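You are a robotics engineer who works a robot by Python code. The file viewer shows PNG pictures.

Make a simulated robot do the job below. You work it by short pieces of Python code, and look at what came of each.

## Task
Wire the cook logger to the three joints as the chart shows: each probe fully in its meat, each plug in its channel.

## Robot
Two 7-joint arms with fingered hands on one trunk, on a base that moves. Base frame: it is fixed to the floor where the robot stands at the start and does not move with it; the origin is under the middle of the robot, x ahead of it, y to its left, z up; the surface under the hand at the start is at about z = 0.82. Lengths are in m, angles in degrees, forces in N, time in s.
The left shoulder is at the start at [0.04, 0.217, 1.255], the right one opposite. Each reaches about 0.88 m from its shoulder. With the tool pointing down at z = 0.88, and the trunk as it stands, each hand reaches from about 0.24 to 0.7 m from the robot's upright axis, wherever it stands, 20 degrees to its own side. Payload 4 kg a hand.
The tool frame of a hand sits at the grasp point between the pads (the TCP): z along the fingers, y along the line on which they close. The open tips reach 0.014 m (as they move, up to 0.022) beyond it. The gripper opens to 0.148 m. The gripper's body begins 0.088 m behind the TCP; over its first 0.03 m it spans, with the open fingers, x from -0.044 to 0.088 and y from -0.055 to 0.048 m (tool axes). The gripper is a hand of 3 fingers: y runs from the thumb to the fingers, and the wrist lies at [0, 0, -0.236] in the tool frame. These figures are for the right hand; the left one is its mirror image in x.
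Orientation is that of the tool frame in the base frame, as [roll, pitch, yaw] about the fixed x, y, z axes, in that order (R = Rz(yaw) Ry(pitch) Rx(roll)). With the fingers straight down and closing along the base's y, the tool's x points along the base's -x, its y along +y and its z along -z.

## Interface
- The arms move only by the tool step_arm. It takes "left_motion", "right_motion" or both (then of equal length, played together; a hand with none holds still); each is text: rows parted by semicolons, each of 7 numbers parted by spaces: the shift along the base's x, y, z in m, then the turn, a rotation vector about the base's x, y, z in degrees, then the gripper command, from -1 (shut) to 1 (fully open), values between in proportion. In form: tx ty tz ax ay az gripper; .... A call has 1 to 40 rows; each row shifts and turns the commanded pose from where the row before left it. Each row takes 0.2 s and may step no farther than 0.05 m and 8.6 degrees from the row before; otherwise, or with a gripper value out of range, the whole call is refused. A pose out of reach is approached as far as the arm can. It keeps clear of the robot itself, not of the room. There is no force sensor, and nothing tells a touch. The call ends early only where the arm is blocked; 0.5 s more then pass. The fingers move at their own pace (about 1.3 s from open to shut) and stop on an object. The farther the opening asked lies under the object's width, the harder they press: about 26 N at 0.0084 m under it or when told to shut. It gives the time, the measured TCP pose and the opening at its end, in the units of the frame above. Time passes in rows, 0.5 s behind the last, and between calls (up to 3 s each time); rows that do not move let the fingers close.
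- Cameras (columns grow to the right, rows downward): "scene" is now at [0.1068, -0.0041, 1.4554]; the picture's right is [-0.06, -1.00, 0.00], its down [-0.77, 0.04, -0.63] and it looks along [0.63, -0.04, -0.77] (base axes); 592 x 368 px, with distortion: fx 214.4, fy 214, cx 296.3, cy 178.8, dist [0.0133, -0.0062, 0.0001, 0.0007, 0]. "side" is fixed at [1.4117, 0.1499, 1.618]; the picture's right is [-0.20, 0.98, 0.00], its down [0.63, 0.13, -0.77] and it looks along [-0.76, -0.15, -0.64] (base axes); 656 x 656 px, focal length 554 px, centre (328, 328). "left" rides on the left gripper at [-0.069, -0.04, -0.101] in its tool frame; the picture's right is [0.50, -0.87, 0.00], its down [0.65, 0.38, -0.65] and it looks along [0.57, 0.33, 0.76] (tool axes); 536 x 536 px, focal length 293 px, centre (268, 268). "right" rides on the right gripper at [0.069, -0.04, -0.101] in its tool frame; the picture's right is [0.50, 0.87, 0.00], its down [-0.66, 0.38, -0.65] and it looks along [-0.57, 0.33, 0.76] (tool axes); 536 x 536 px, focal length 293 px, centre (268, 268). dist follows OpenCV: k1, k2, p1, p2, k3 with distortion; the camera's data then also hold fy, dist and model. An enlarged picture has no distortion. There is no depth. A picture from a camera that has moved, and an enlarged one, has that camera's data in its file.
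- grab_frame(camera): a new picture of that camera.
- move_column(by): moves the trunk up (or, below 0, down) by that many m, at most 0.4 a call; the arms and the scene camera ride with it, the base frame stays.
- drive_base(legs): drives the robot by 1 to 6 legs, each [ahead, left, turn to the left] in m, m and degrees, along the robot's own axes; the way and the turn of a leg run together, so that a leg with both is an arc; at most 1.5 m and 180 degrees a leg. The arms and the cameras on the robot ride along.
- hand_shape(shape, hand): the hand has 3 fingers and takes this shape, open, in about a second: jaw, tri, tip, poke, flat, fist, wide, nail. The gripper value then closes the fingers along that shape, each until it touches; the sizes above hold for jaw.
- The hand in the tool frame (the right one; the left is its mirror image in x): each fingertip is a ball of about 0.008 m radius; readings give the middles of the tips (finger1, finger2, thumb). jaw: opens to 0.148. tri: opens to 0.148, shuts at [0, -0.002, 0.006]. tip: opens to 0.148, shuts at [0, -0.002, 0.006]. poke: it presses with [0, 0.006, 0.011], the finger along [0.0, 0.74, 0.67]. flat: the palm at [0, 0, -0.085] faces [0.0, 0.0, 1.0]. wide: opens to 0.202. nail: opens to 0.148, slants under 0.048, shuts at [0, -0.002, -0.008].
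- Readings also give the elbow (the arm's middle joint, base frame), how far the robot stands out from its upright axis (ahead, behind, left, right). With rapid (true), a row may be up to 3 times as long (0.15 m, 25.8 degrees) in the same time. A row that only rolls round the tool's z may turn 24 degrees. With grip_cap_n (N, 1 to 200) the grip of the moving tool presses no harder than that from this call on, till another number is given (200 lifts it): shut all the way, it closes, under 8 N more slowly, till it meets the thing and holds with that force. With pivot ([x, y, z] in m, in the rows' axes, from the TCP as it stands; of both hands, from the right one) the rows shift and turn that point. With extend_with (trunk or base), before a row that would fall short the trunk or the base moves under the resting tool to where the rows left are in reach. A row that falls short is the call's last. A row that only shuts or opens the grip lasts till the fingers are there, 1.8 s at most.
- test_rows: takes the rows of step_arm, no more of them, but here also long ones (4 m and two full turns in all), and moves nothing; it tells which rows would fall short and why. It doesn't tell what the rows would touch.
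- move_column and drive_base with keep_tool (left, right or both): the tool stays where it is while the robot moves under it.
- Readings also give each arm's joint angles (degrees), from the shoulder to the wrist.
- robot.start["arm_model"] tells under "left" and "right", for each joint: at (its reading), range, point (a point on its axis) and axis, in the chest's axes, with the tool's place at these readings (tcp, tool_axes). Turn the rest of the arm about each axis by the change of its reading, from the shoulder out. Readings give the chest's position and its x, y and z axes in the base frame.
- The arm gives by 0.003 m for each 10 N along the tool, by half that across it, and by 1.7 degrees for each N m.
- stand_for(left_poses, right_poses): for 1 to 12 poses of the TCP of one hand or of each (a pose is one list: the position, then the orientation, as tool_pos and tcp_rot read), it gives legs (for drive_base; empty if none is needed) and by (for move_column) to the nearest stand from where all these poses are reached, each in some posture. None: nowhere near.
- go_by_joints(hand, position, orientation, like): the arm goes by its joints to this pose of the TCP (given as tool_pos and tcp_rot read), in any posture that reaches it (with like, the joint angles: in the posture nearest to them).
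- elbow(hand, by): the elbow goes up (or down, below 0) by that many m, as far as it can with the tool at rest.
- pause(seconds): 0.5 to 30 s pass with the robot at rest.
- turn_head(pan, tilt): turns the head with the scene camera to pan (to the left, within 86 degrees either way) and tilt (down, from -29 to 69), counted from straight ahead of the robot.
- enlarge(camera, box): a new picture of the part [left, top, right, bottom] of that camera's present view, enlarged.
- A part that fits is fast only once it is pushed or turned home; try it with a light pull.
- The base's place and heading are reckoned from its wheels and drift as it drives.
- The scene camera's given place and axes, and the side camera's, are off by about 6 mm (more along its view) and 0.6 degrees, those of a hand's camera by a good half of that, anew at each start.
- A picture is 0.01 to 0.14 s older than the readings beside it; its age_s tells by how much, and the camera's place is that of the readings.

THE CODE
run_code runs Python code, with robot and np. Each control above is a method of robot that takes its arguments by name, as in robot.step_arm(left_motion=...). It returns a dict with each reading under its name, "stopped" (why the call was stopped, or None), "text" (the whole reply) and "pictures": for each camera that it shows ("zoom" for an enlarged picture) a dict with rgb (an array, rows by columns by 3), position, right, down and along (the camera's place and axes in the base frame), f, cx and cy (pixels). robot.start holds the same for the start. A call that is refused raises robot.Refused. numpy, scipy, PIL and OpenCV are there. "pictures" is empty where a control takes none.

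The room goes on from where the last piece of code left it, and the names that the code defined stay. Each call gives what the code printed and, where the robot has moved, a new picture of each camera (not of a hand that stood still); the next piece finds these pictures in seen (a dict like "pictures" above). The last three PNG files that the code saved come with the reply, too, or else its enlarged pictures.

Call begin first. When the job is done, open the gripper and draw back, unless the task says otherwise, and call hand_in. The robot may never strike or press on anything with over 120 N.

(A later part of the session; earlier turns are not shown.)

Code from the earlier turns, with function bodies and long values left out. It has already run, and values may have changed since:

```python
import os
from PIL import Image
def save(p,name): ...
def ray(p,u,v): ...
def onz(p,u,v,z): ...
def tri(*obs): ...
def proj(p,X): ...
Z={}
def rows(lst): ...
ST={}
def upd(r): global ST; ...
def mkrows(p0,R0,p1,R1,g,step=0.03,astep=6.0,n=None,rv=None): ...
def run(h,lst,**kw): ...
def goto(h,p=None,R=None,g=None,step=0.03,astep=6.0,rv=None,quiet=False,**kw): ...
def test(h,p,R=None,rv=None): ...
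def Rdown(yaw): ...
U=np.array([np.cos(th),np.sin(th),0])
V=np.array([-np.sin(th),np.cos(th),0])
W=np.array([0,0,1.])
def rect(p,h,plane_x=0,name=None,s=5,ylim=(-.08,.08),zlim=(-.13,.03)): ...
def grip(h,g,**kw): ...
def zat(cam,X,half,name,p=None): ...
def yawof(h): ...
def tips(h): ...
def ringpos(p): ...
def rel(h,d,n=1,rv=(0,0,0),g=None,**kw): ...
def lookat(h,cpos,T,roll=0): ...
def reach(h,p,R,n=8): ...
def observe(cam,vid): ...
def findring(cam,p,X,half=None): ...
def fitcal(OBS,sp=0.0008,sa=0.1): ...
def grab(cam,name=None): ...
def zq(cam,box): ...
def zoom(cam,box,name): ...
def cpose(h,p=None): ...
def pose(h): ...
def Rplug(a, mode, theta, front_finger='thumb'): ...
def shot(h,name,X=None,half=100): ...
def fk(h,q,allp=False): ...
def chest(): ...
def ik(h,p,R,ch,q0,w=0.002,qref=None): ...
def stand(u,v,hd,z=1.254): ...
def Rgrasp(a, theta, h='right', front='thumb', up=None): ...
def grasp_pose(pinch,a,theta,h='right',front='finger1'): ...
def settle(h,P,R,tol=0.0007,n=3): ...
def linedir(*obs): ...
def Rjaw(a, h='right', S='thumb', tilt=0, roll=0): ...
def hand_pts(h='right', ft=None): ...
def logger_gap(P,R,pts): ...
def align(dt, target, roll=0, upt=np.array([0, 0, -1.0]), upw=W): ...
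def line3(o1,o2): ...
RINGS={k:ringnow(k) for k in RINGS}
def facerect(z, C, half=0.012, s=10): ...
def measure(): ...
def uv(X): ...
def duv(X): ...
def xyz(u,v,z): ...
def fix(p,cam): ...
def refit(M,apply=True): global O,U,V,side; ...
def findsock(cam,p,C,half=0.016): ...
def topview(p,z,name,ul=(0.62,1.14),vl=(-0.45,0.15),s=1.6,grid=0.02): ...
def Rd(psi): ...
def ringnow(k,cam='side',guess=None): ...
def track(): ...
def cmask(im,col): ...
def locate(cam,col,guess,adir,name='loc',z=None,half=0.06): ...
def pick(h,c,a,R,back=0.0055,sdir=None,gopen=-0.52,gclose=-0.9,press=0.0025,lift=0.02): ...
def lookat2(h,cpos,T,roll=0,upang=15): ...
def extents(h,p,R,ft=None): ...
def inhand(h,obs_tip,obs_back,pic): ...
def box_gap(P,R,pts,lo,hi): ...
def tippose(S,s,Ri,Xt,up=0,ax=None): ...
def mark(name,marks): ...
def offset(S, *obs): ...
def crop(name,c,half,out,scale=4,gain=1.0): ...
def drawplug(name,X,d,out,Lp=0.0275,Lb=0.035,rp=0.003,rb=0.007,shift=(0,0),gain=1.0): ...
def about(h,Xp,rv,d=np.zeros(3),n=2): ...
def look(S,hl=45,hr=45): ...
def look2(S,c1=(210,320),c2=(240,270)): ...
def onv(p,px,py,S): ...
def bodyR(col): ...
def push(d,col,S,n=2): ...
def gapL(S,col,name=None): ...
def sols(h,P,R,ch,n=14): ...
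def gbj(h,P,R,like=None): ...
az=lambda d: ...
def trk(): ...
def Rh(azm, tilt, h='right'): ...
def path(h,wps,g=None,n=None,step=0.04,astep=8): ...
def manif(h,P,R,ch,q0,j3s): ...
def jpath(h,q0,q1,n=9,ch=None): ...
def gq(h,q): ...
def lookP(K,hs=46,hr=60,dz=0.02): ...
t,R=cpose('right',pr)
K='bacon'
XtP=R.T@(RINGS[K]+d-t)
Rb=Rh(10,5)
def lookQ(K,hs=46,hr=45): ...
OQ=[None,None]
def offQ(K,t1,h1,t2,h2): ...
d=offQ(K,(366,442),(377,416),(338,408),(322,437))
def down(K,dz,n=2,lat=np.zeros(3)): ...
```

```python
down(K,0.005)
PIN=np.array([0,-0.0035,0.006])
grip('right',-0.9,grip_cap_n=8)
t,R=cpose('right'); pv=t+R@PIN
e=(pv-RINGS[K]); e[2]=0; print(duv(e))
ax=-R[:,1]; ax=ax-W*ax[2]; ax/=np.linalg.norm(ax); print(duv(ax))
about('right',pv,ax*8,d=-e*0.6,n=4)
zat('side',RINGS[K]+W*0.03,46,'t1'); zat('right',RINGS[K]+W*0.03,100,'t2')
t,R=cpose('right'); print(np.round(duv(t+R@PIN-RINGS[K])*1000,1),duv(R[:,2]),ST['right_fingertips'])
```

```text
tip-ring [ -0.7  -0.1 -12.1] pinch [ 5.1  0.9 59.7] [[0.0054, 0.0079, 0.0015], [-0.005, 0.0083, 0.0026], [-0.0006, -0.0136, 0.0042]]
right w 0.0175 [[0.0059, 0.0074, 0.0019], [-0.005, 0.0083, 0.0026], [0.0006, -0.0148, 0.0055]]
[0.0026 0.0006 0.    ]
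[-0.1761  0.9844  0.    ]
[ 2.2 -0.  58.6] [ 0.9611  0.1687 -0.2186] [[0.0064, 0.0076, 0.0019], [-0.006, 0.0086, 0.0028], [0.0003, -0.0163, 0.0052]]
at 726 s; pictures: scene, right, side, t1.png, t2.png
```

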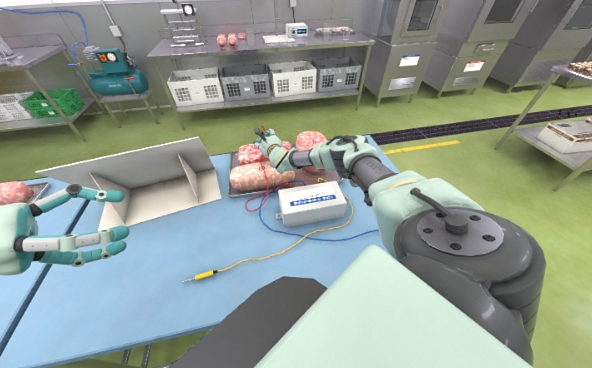

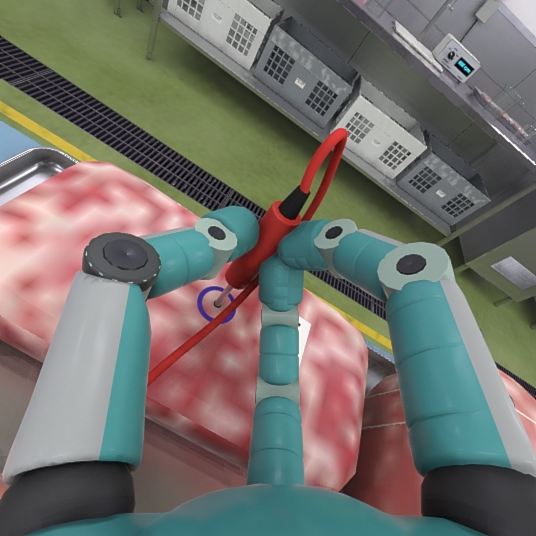

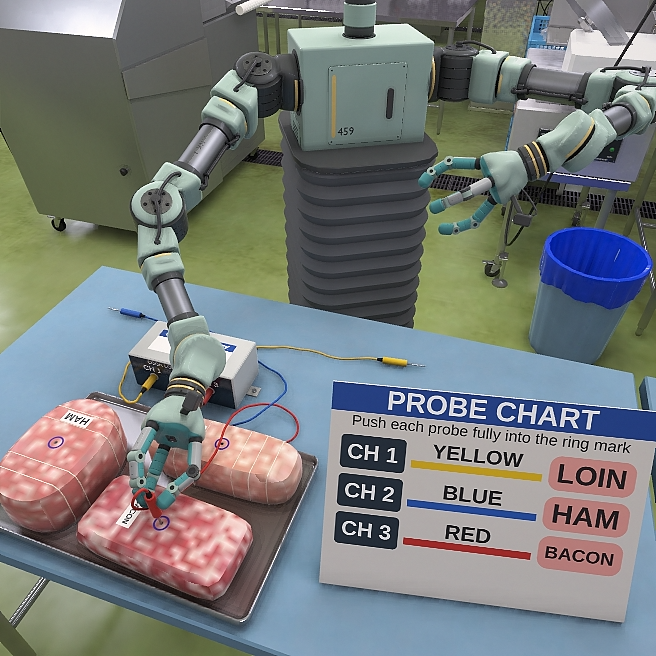

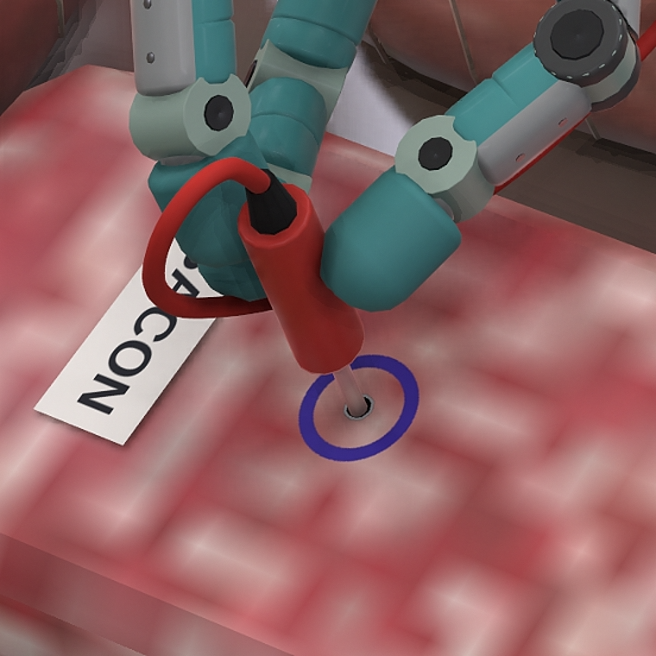

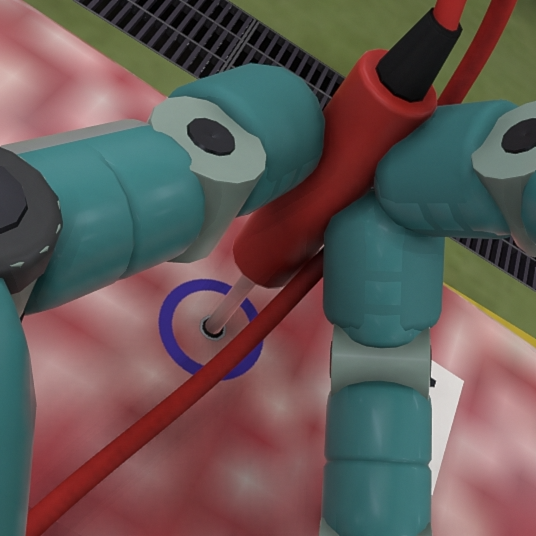

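```python
def state(K):
    t,R=cpose('right'); print('pinch',np.round(duv(t+R@PIN-RINGS[K])*1000,1),'tilt',round(np.degrees(np.arcsin(-R[2,2])),1),ST['right_fingertips'])
def lean(K,deg,cap=8):
    grip('right',-0.9,grip_cap_n=cap)
    t,R=cpose('right'); pv=t+R@PIN
    ax=-R[:,1]; ax=ax-W*ax[2]; ax/=np.linalg.norm(ax)
    about('right',pv,ax*deg,n=4)
    grip('right',-0.9,grip_cap_n=200); state(K)
def seeP(K):
    zat('side',RINGS[K]+W*0.03,46,'t1'); zat('right',RINGS[K]+W*0.02,100,'t2')
grip('right',-0.9,grip_cap_n=200)
for i in range(2): rel('right',-W*0.0045,n=2); state(K)
lean(K,9)
seeP(K)
```

```text
right w 0.0177 [[0.0056, 0.008, 0.0015], [-0.0044, 0.0077, 0.0023], [-0.0004, -0.0142, 0.0039]]
pinch [ 0.8 -0.2 58.9] tilt 12.4 [[0.0063, 0.0064, 0.0012], [-0.0032, 0.0074, 0.0018], [-0.0004, -0.0142, 0.0039]]
pinch [ 1.7  1.  58.1] tilt 12.1 [[0.0063, 0.0064, 0.0012], [-0.0032, 0.0074, 0.0018], [-0.0004, -0.0142, 0.0039]]
right w 0.0176 [[0.0071, 0.0076, 0.0018], [-0.0032, 0.0074, 0.0018], [-0.0002, -0.0157, 0.0044]]
right w 0.0174 [[0.0059, 0.008, 0.0019], [-0.0037, 0.0087, 0.0018], [-0.0002, -0.0142, 0.0039]]
pinch [-0.   0.6 53.6] tilt 21.6 [[0.0059, 0.008, 0.0019], [-0.0037, 0.0087, 0.0018], [-0.0002, -0.0142, 0.0039]]
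at 732 s; pictures: scene, right, side, t1.png, t2.png
```

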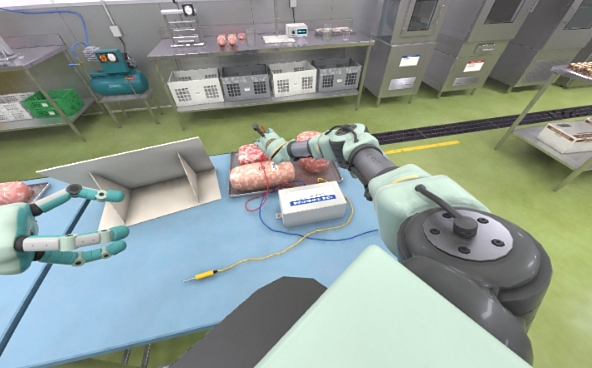

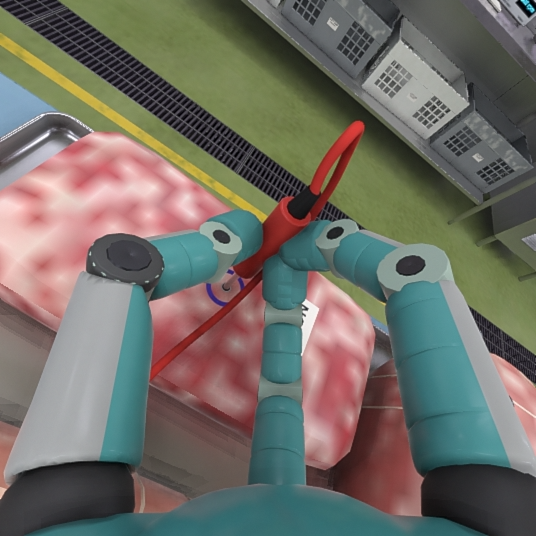

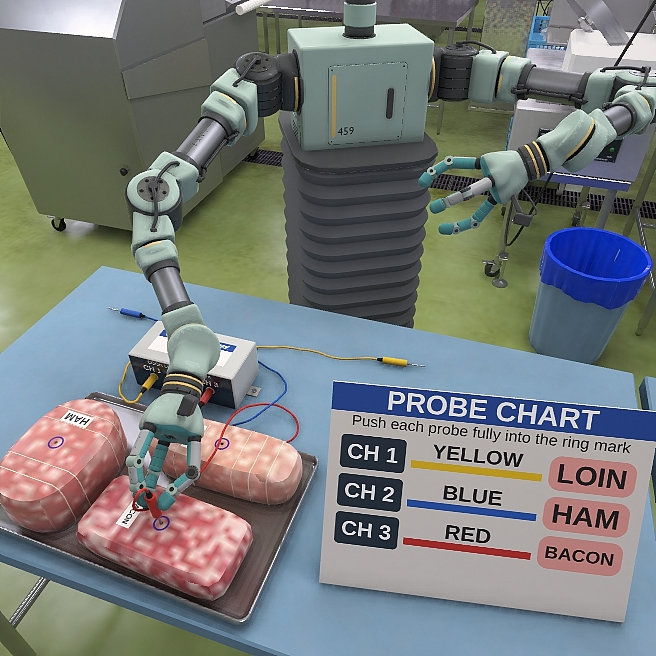

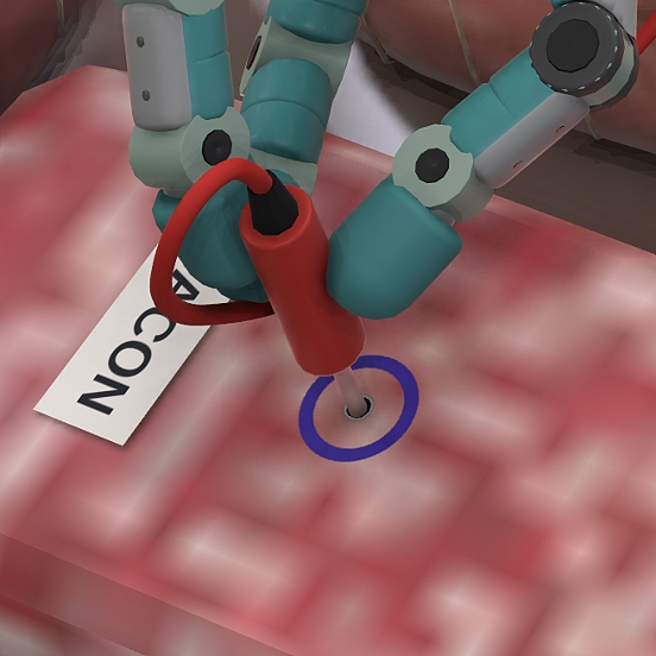

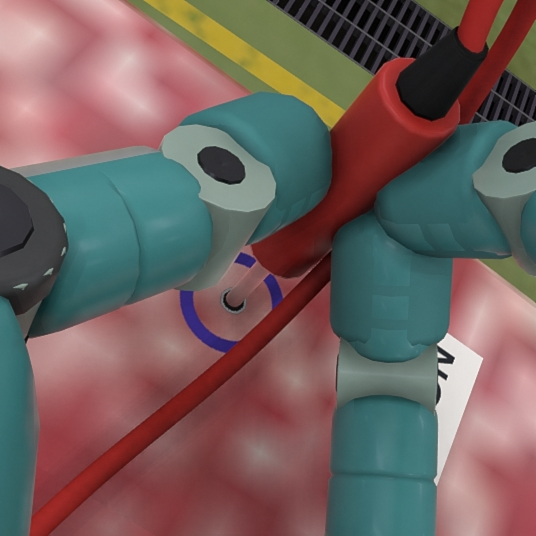

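```python
Xr,e=tri((Z['t1'],276,226),(Z['t2'],421,103)); Xh,e2=tri((Z['t1'],358.5,407),(Z['t2'],233,300))
print(e,e2,np.round(duv(Xr-Xh)*1000,1),uv(Xh))
zat('side',RINGS[K]+W*0.01,46,'t1'); crop('t1',proj(Z['t1'],RINGS[K]+W*0.01),60,'c1',scale=6); os.remove('t1.png')
zat('right',RINGS[K]+W*0.005,45,'t2')
```

```text
[0.0005, 0.0005] [0.0, 0.0] [ 6.2  1.2 74.3] [ 1.0394 -0.0601  0.8819]
at 732 s; pictures: c1.png, t2.png
```

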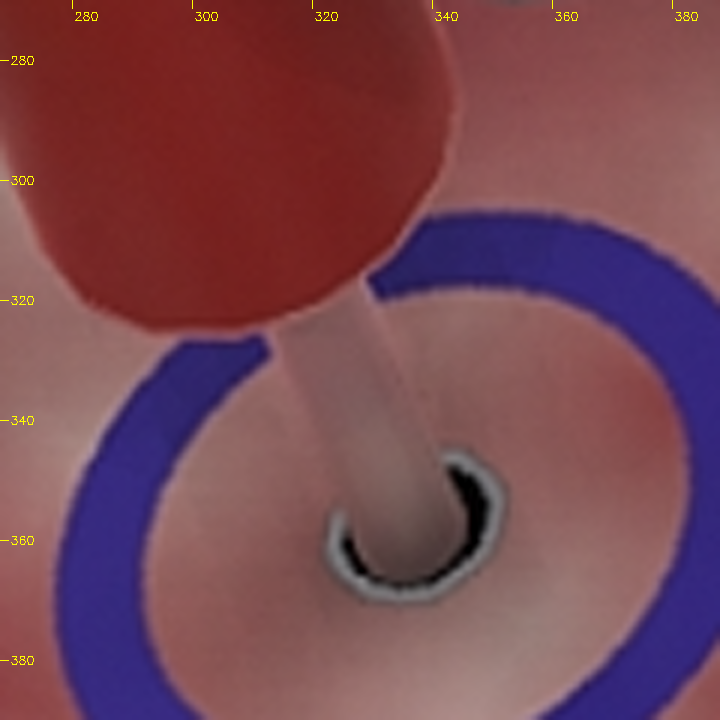

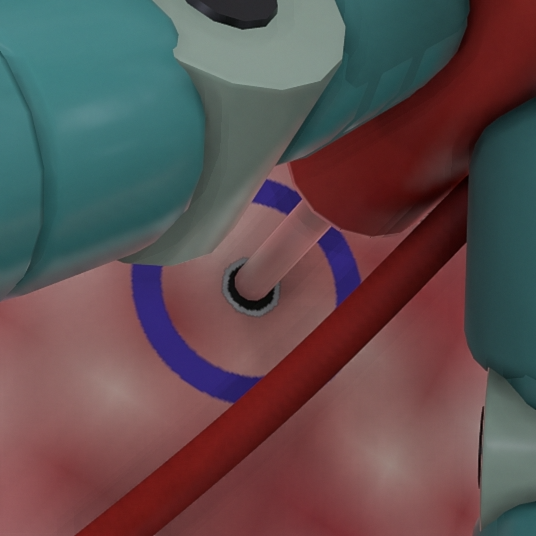

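```python
rel('right',W*0.0055,n=2); state(K)
grip('right',-0.9,grip_cap_n=8)
rel('right',-U*0.005-V*0.001,n=3); state(K)
grip('right',-0.9,grip_cap_n=200); state(K)
def seeR(K):
    zat('side',RINGS[K]+W*0.03,46,'t1'); pr=grab('right'); t,R=cpose('right',pr); zat('right',t+R@np.array([-0.01,-0.0035,0.012]),80,'t2',pr)
def rear(K,p1,p2):
    d=offset(RINGS[K]+W*0.0,(Z['t1'],p1,proj(Z['t1'],RINGS[K])),(Z['t2'],p2,proj(Z['t2'],RINGS[K])))
    return d
seeR(K)
```

```text
pinch [ 0.4  1.2 53.7] tilt 22.0 [[0.0059, 0.008, 0.0019], [-0.0041, 0.0076, 0.0026], [-0.0002, -0.0142, 0.0039]]
right w 0.0162 [[0.0059, 0.008, 0.0019], [-0.0039, 0.0086, 0.0019], [0.0003, -0.015, 0.0051]]
pinch [-1.7 -0.4 52.6] tilt 22.0 [[0.0067, 0.0077, 0.0021], [-0.0062, 0.0075, 0.0038], [0.0001, -0.0156, 0.0057]]
right w 0.0162 [[0.0055, 0.0081, 0.0035], [-0.0051, 0.0078, 0.0018], [0.0, -0.0143, 0.0055]]
pinch [-1.  -3.3 53.1] tilt 22.0 [[0.0055, 0.0081, 0.0035], [-0.0051, 0.0078, 0.0018], [0.0, -0.0143, 0.0055]]
at 735 s; pictures: scene, side, t1.png, t2.png
```

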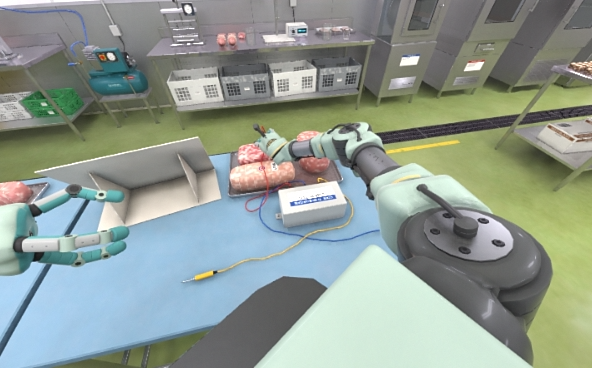

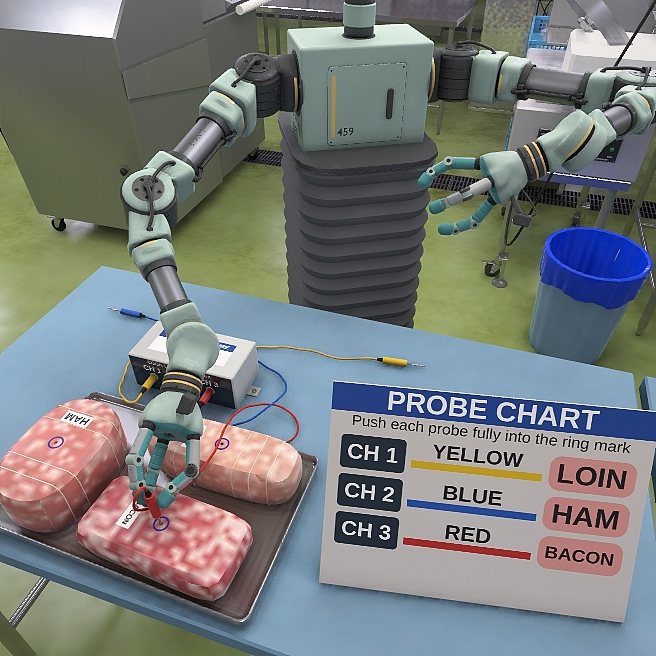

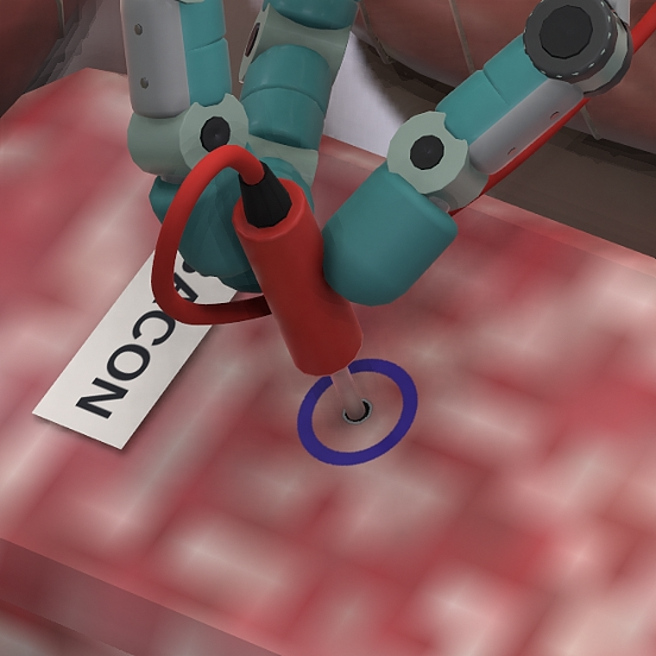

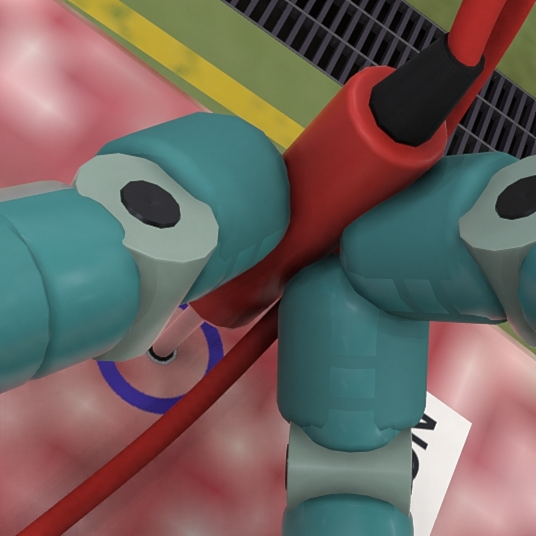

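```python
def lean_of(r1,r2,h1,h2):
    Xr,e=tri((Z['t1'],*r1),(Z['t2'],*r2)); Xh,e2=tri((Z['t1'],*h1),(Z['t2'],*h2))
    t,R=cpose('right'); a_=(Xr-Xh)/np.linalg.norm(Xr-Xh)
    Q=Xh+a_*((t-Xh)@R[:,0])/(a_@R[:,0])
    print(e,e2,'rear-hole',np.round(duv(Xr-Xh)*1000,1),'hole',uv(Xh),'axis crosses tool x=0 at',np.round(R.T@(Q-t)*1000,1),'from rear',round(np.linalg.norm(Xr-Q)*1000,1))
    return Xr-Xh
dr=lean_of((267,216),(398,117),(357,411),(160,352))
```

```text
[0.0005, 0.0005] [0.0007, 0.0007] rear-hole [ 4.1 -0.7 74.8] hole [ 1.0405 -0.0606  0.8822] axis crosses tool x=0 at [-0.  -5.  11.6] from rear 24.2
at 735 s; pictures: none, as the robot has not moved
```

```python
grip('right',-0.9,grip_cap_n=4)
grip('right',-0.62,grip_cap_n=200)
rel('right',W*0.007,n=2); state(K)
seeR(K)
```

```text
right w 0.0146 [[0.007, 0.0083, 0.0042], [-0.007, 0.0071, 0.0029], [0.0002, -0.0149, 0.0055]]
right w 0.0268 [[0.0194, 0.0114, 0.0068], [-0.0196, 0.0099, 0.0062], [0.0003, -0.022, 0.0056]]
pinch [-1.4 -0.8 59. ] tilt 22.0 [[0.0194, 0.0114, 0.0068], [-0.0196, 0.0099, 0.0062], [0.0003, -0.022, 0.0056]]
at 738 s; pictures: scene, right, side, t1.png, t2.png
```

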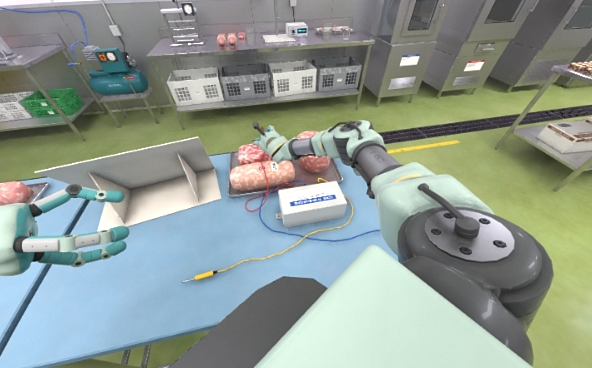

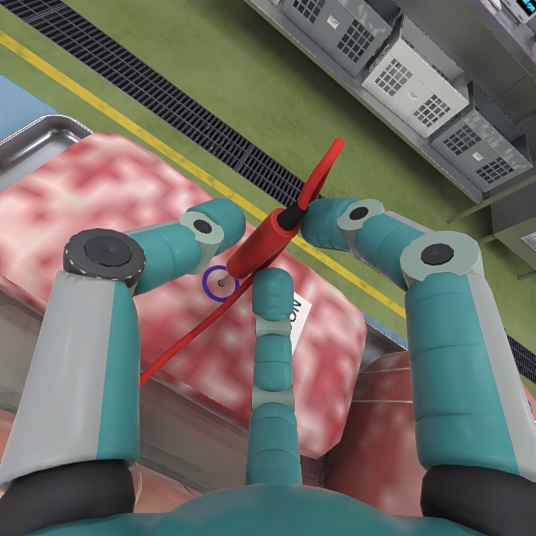

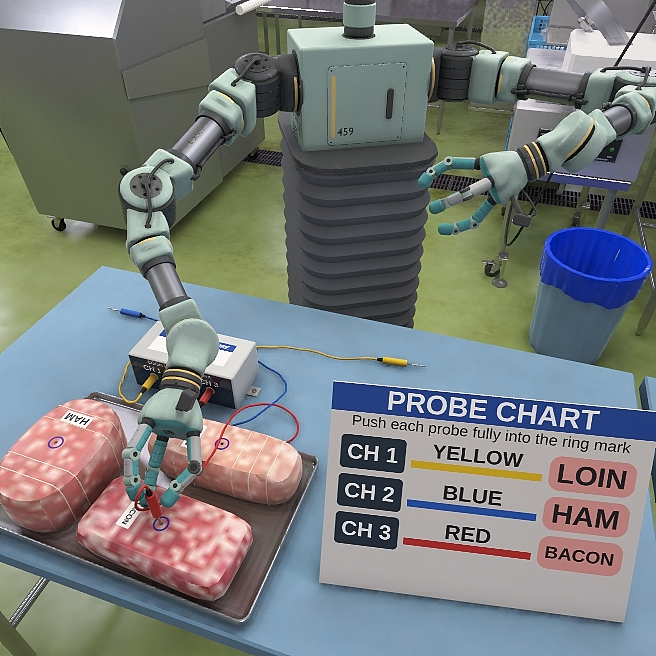

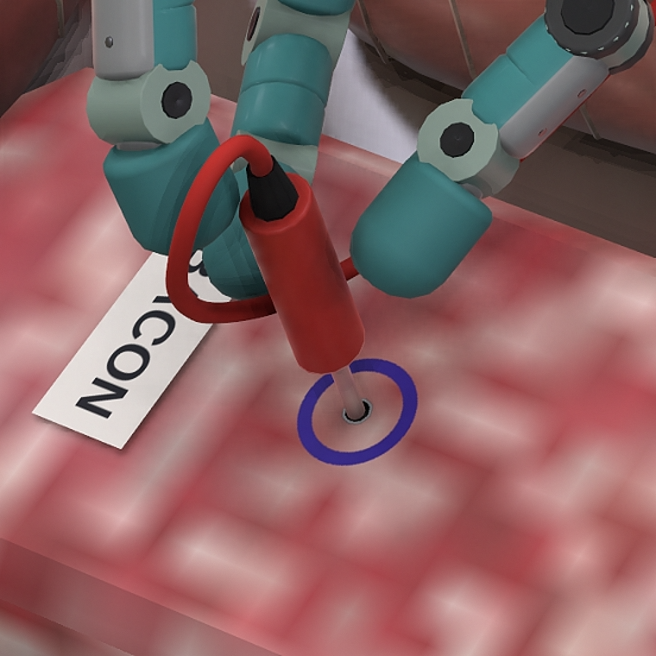

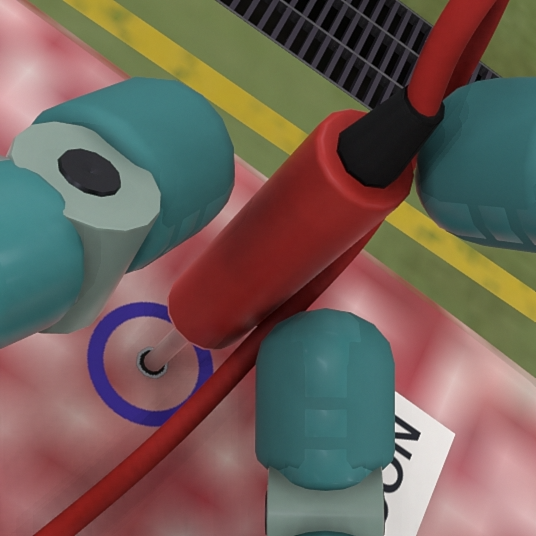

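```python
dr=lean_of((274,207),(363,160),(357,411),(151,362))
RINGS[K]=ringnow(K) if ringnow(K) is not None else tri((Z['t1'],357,411),(Z['t2'],151,362))[0]
print(uv(RINGS[K]))
```

```text
[0.0007, 0.0007] [0.0003, 0.0003] rear-hole [ 1.6 -0.9 73.6] hole [ 1.0406 -0.0592  0.8828] axis crosses tool x=0 at [-0.  -3.9 10.3] from rear 17.3
[ 1.0406 -0.0592  0.8828]
at 738 s; pictures: 1815_zoom.png
```

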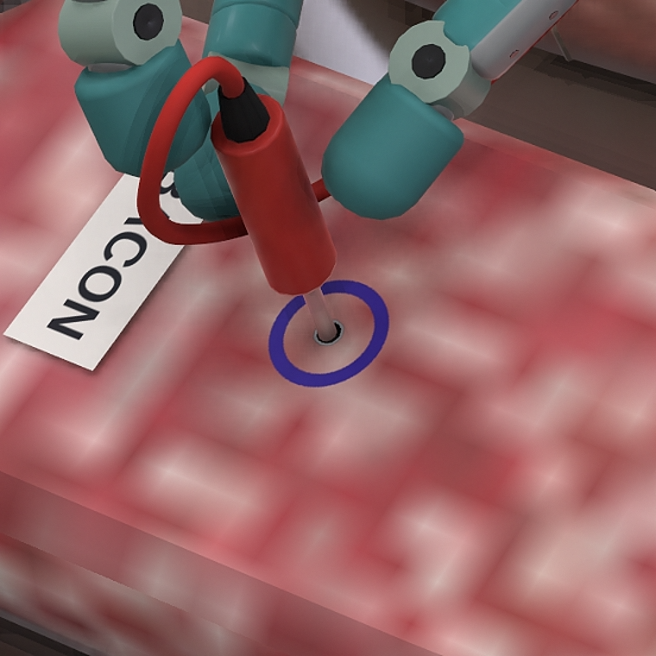

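```python
rel('right',az(10)*0.0072,n=2); state(K)
grip('right',-0.9); state(K)
seeR(K); Image.open('t2.png').save('t3.png')
for i in range(3): rel('right',-W*0.004,n=2); state(K)
seeR(K)
```

```text
pinch [ 3.8 -1.5 59.9] tilt 22.1 [[0.0194, 0.0114, 0.0068], [-0.0196, 0.0099, 0.0062], [0.0003, -0.022, 0.0056]]
right w 0.0103 [[0.0054, 0.0041, 0.0028], [-0.0064, 0.0078, 0.0029], [-0.0002, -0.0096, 0.005]]
pinch [ 4.   0.2 59.5] tilt 22.0 [[0.0054, 0.0041, 0.0028], [-0.0064, 0.0078, 0.0029], [-0.0002, -0.0096, 0.005]]
pinch [ 5.1  0.4 58.5] tilt 21.6 [[0.006, 0.0033, 0.0045], [-0.0066, 0.0082, 0.0038], [-0.0003, -0.0111, 0.0066]]
pinch [ 4.2 -0.8 55.3] tilt 21.8 [[0.0082, 0.0043, 0.0036], [-0.0051, 0.0079, 0.0038], [-0.0003, -0.0111, 0.0066]]
pinch [ 3.8 -0.9 51.4] tilt 21.6 [[0.0088, 0.0051, 0.0057], [-0.0065, 0.0081, 0.0046], [-0.0002, -0.0132, 0.0072]]
at 743 s; pictures: scene, right, side, t3.png, t1.png, t2.png
```

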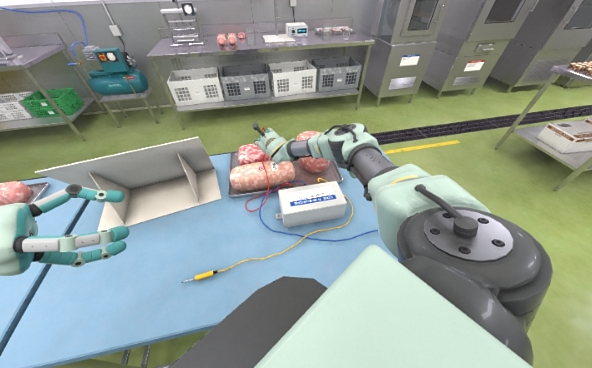

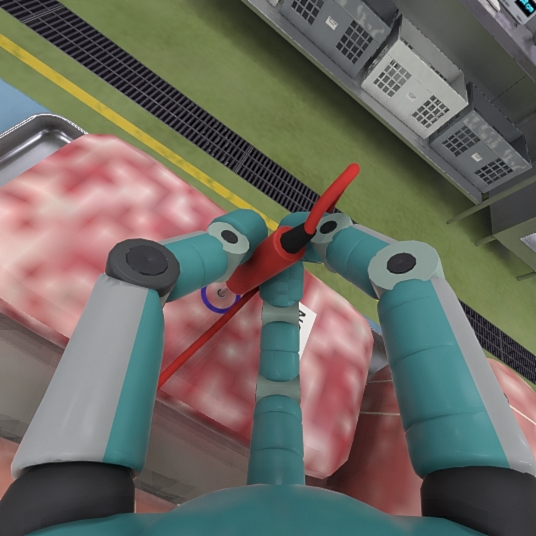

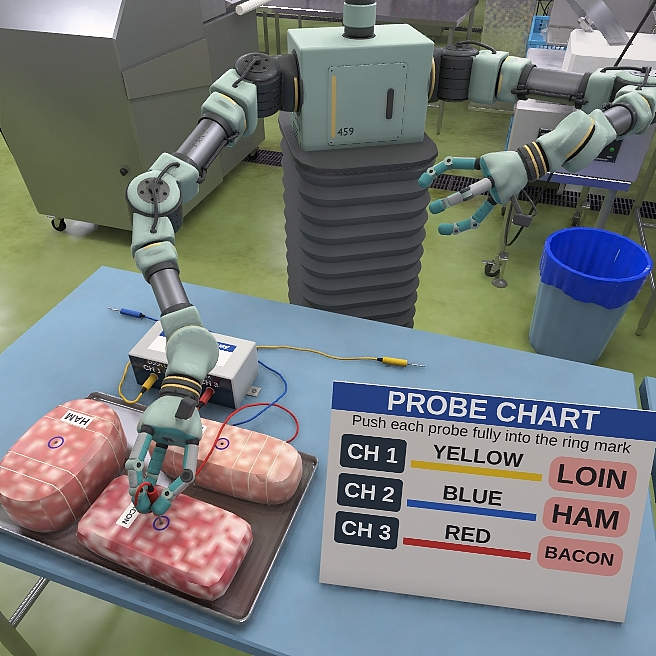

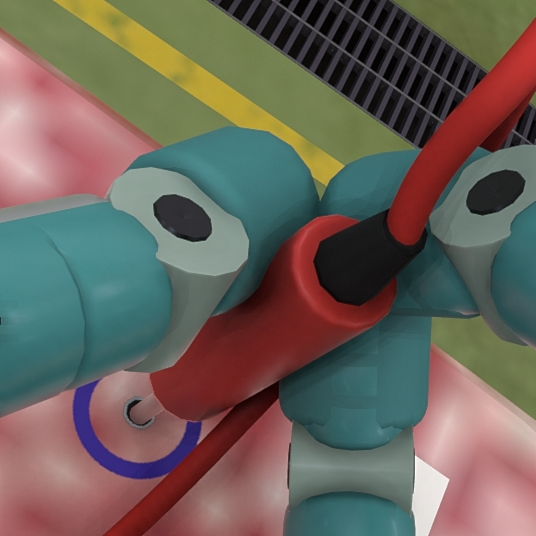

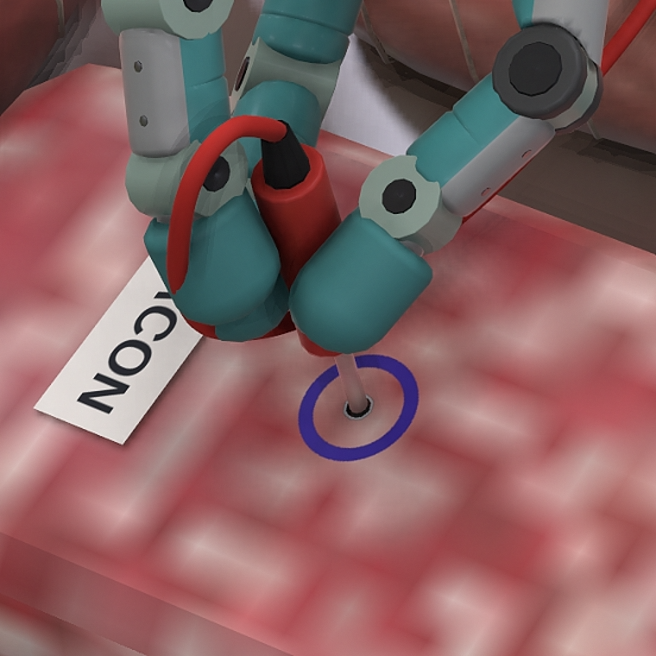

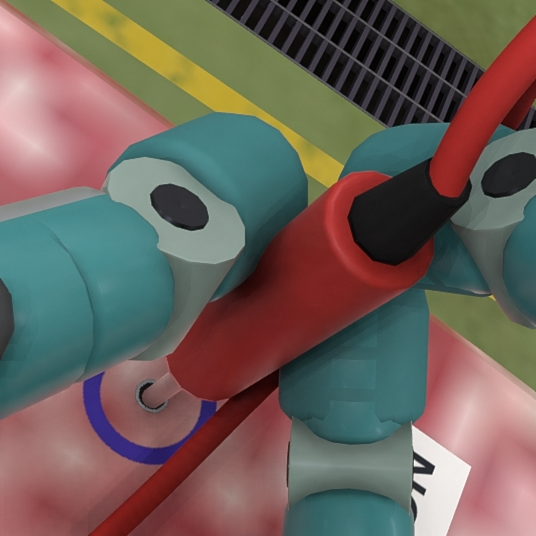

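```python
dr=lean_of((286,172),(380,231),(358,407),(152,394))
```

```text
[0.0005, 0.0005] [0.0001, 0.0001] rear-hole [-4.4 -2.  74.8] hole [ 1.0394 -0.0601  0.882 ] axis crosses tool x=0 at [-0.  -3.5 -3.1] from rear 19.3
at 743 s; pictures: none, as the robot has not moved
```

```python
RINGS[K]=xyz(1.0397,-0.0599,0.8825)
grip('right',-0.62)
def pinch_to(K,du,dv,dz,n=2):
    for i in range(n):
        t,R=cpose('right'); e=RINGS[K]+(U*du+V*dv+W*dz)/1000-(t+R@PIN)
        if np.linalg.norm(e)<0.0006: break
        rel('right',e,n=2)
    state(K)
rel('right',W*0.010,n=2)
pinch_to(K,0.5,-0.3,59.5)
seeR(K)
```

```text
right w 0.0299 [[0.018, 0.0108, 0.0061], [-0.0209, 0.0106, 0.0053], [0.0, -0.0224, 0.0042]]
pinch [ 1.9 -1.4 58. ] tilt 22.0 [[0.0195, 0.0108, 0.006], [-0.0189, 0.0115, 0.0061], [0.0, -0.0224, 0.0042]]
at 748 s; pictures: scene, right, side, t1.png, t2.png
```

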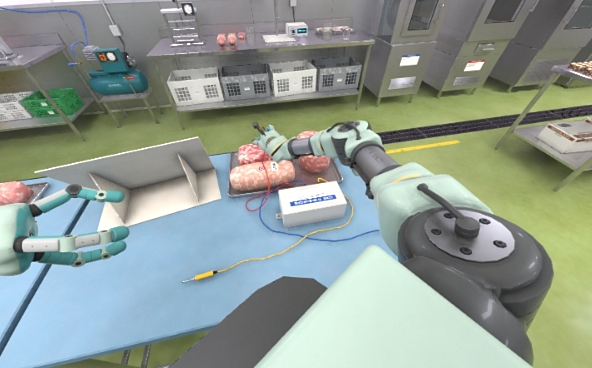

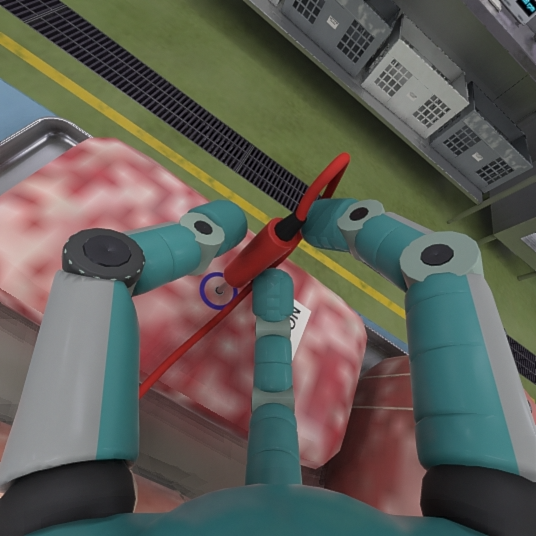

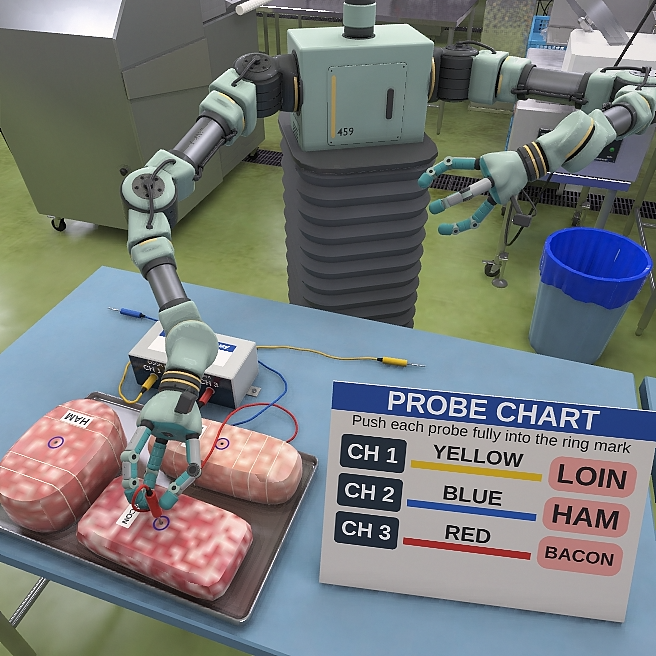

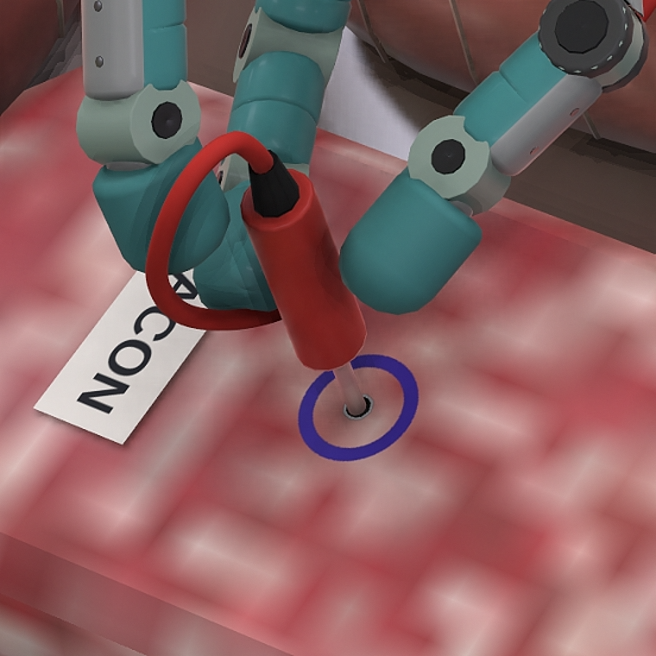

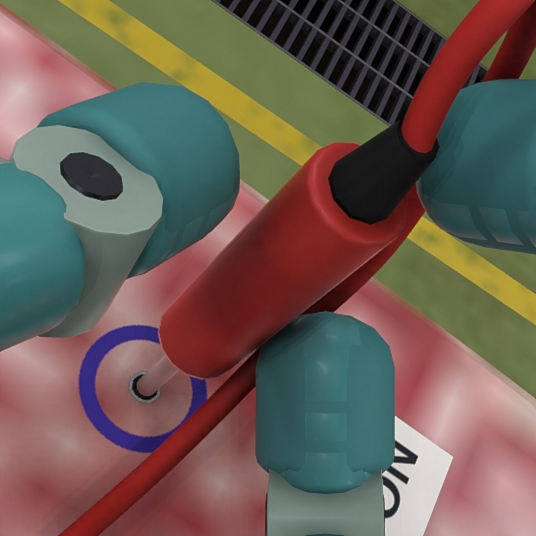

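```python
dr=lean_of((277,202),(356,194),(358,407),(145,386))
```

```text
[0.0002, 0.0002] [0.0002, 0.0002] rear-hole [ 1.3 -0.7 73.8] hole [ 1.0395 -0.0603  0.8821] axis crosses tool x=0 at [-0.  -4.2  5. ] from rear 15.0
at 748 s; pictures: none, as the robot has not moved
```

```python
rel('right',-az(10)*0.0022+W*0.0005,n=1); state(K)
grip('right',-0.9,grip_cap_n=6)
grip('right',-0.9,grip_cap_n=200); state(K)
seeR(K); Image.open('t2.png').save('t3.png')
for i in range(3): rel('right',-W*0.004,n=2); state(K)
seeR(K)
```

```text
pinch [-0.  -1.1 59.7] tilt 22.0 [[0.0195, 0.0108, 0.006], [-0.0189, 0.0115, 0.0061], [0.0, -0.0224, 0.0042]]
right w 0.0192 [[0.0118, 0.0082, 0.0043], [-0.0122, 0.0079, 0.0056], [0.0001, -0.017, 0.0054]]
right w 0.0176 [[0.0061, 0.0063, 0.0019], [-0.005, 0.0071, 0.0016], [0.0002, -0.0162, 0.0047]]
pinch [-0.7 -1.7 60.5] tilt 22.0 [[0.0061, 0.0063, 0.0019], [-0.005, 0.0071, 0.0016], [0.0002, -0.0162, 0.0047]]
pinch [-1.2 -2.2 56.9] tilt 21.8 [[0.0072, 0.0049, 0.0029], [-0.0043, 0.0063, 0.0019], [0.0002, -0.0162, 0.0047]]
pinch [-1.1 -0.9 52.9] tilt 21.9 [[0.0072, 0.0049, 0.0029], [-0.0043, 0.0063, 0.0019], [0.0002, -0.0162, 0.0047]]
pinch [-0.5 -1.9 50.7] tilt 21.7 [[0.0072, 0.0049, 0.0029], [-0.0043, 0.0063, 0.0019], [0.0002, -0.0162, 0.0047]]
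at 753 s; pictures: scene, right, side, t3.png, t1.png, t2.png
```

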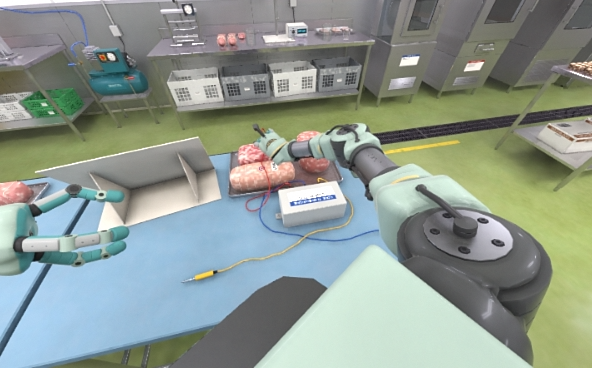

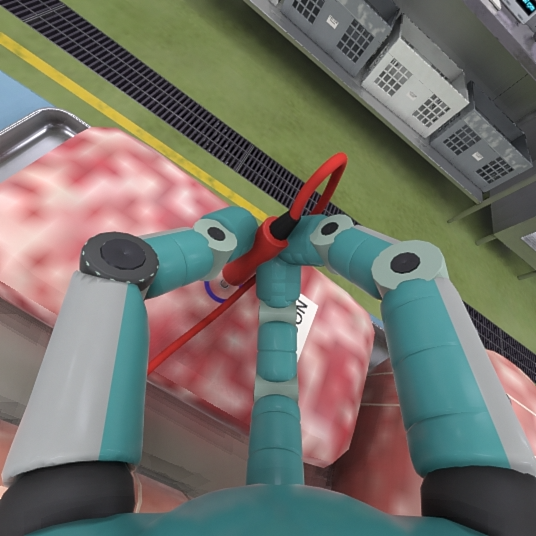

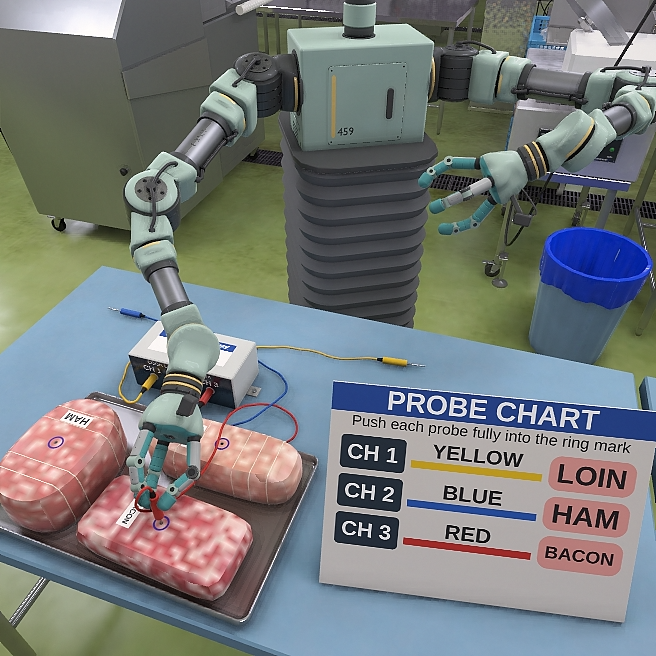

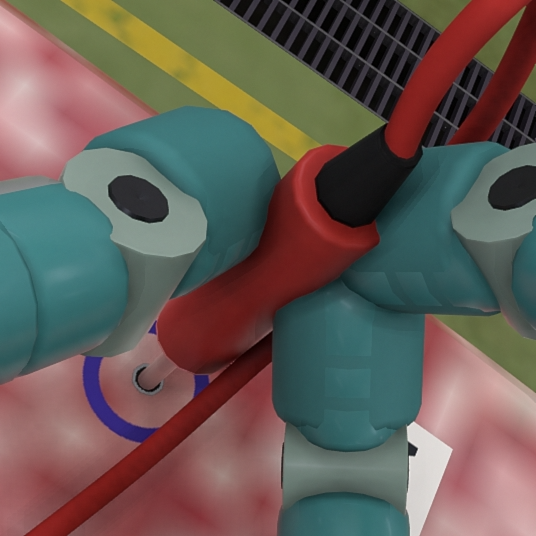

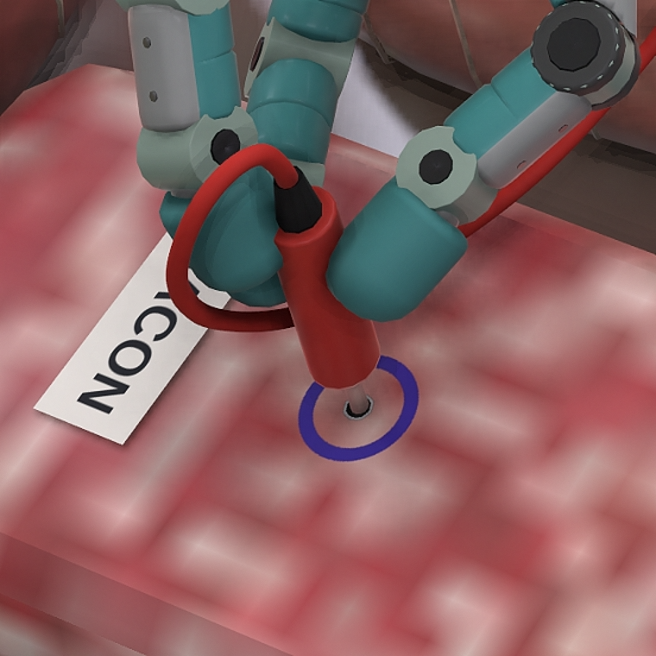

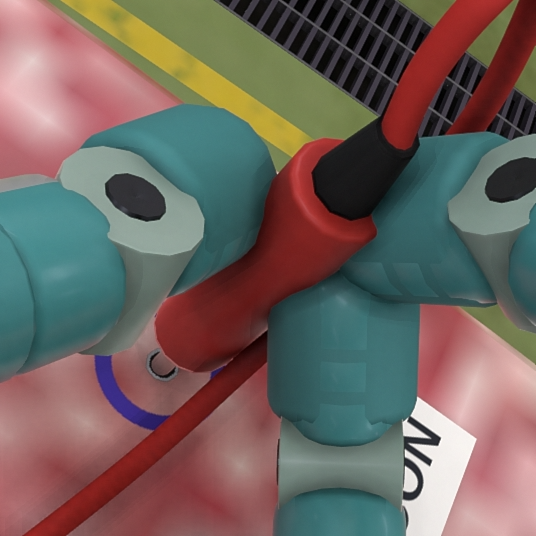

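```python
dr=lean_of((305,224),(336,197),(358,407),(162,364))
for i in range(3): rel('right',-W*0.004,n=2); state(K)
seeR(K)
```

```text
[0.0005, 0.0005] [0.0002, 0.0002] rear-hole [-1.2  1.  64.1] hole [ 1.0394 -0.0605  0.8818] axis crosses tool x=0 at [-0.  -5.8  5.6] from rear 12.5
pinch [-0.8 -1.1 50.1] tilt 21.7 [[0.008, 0.0048, 0.0035], [-0.0046, 0.0046, 0.0027], [-0.0005, -0.0166, 0.0048]]
pinch [-0.1 -2.2 43.8] tilt 21.7 [[0.008, 0.0048, 0.0035], [-0.0046, 0.0061, 0.0024], [-0.0004, -0.0156, 0.0051]]
pinch [-0.8 -1.4 39. ] tilt 21.8 [[0.008, 0.0048, 0.0035], [-0.0053, 0.0054, 0.0026], [-0.0004, -0.0156, 0.0051]]
at 755 s; pictures: scene, right, side, t1.png, t2.png
```

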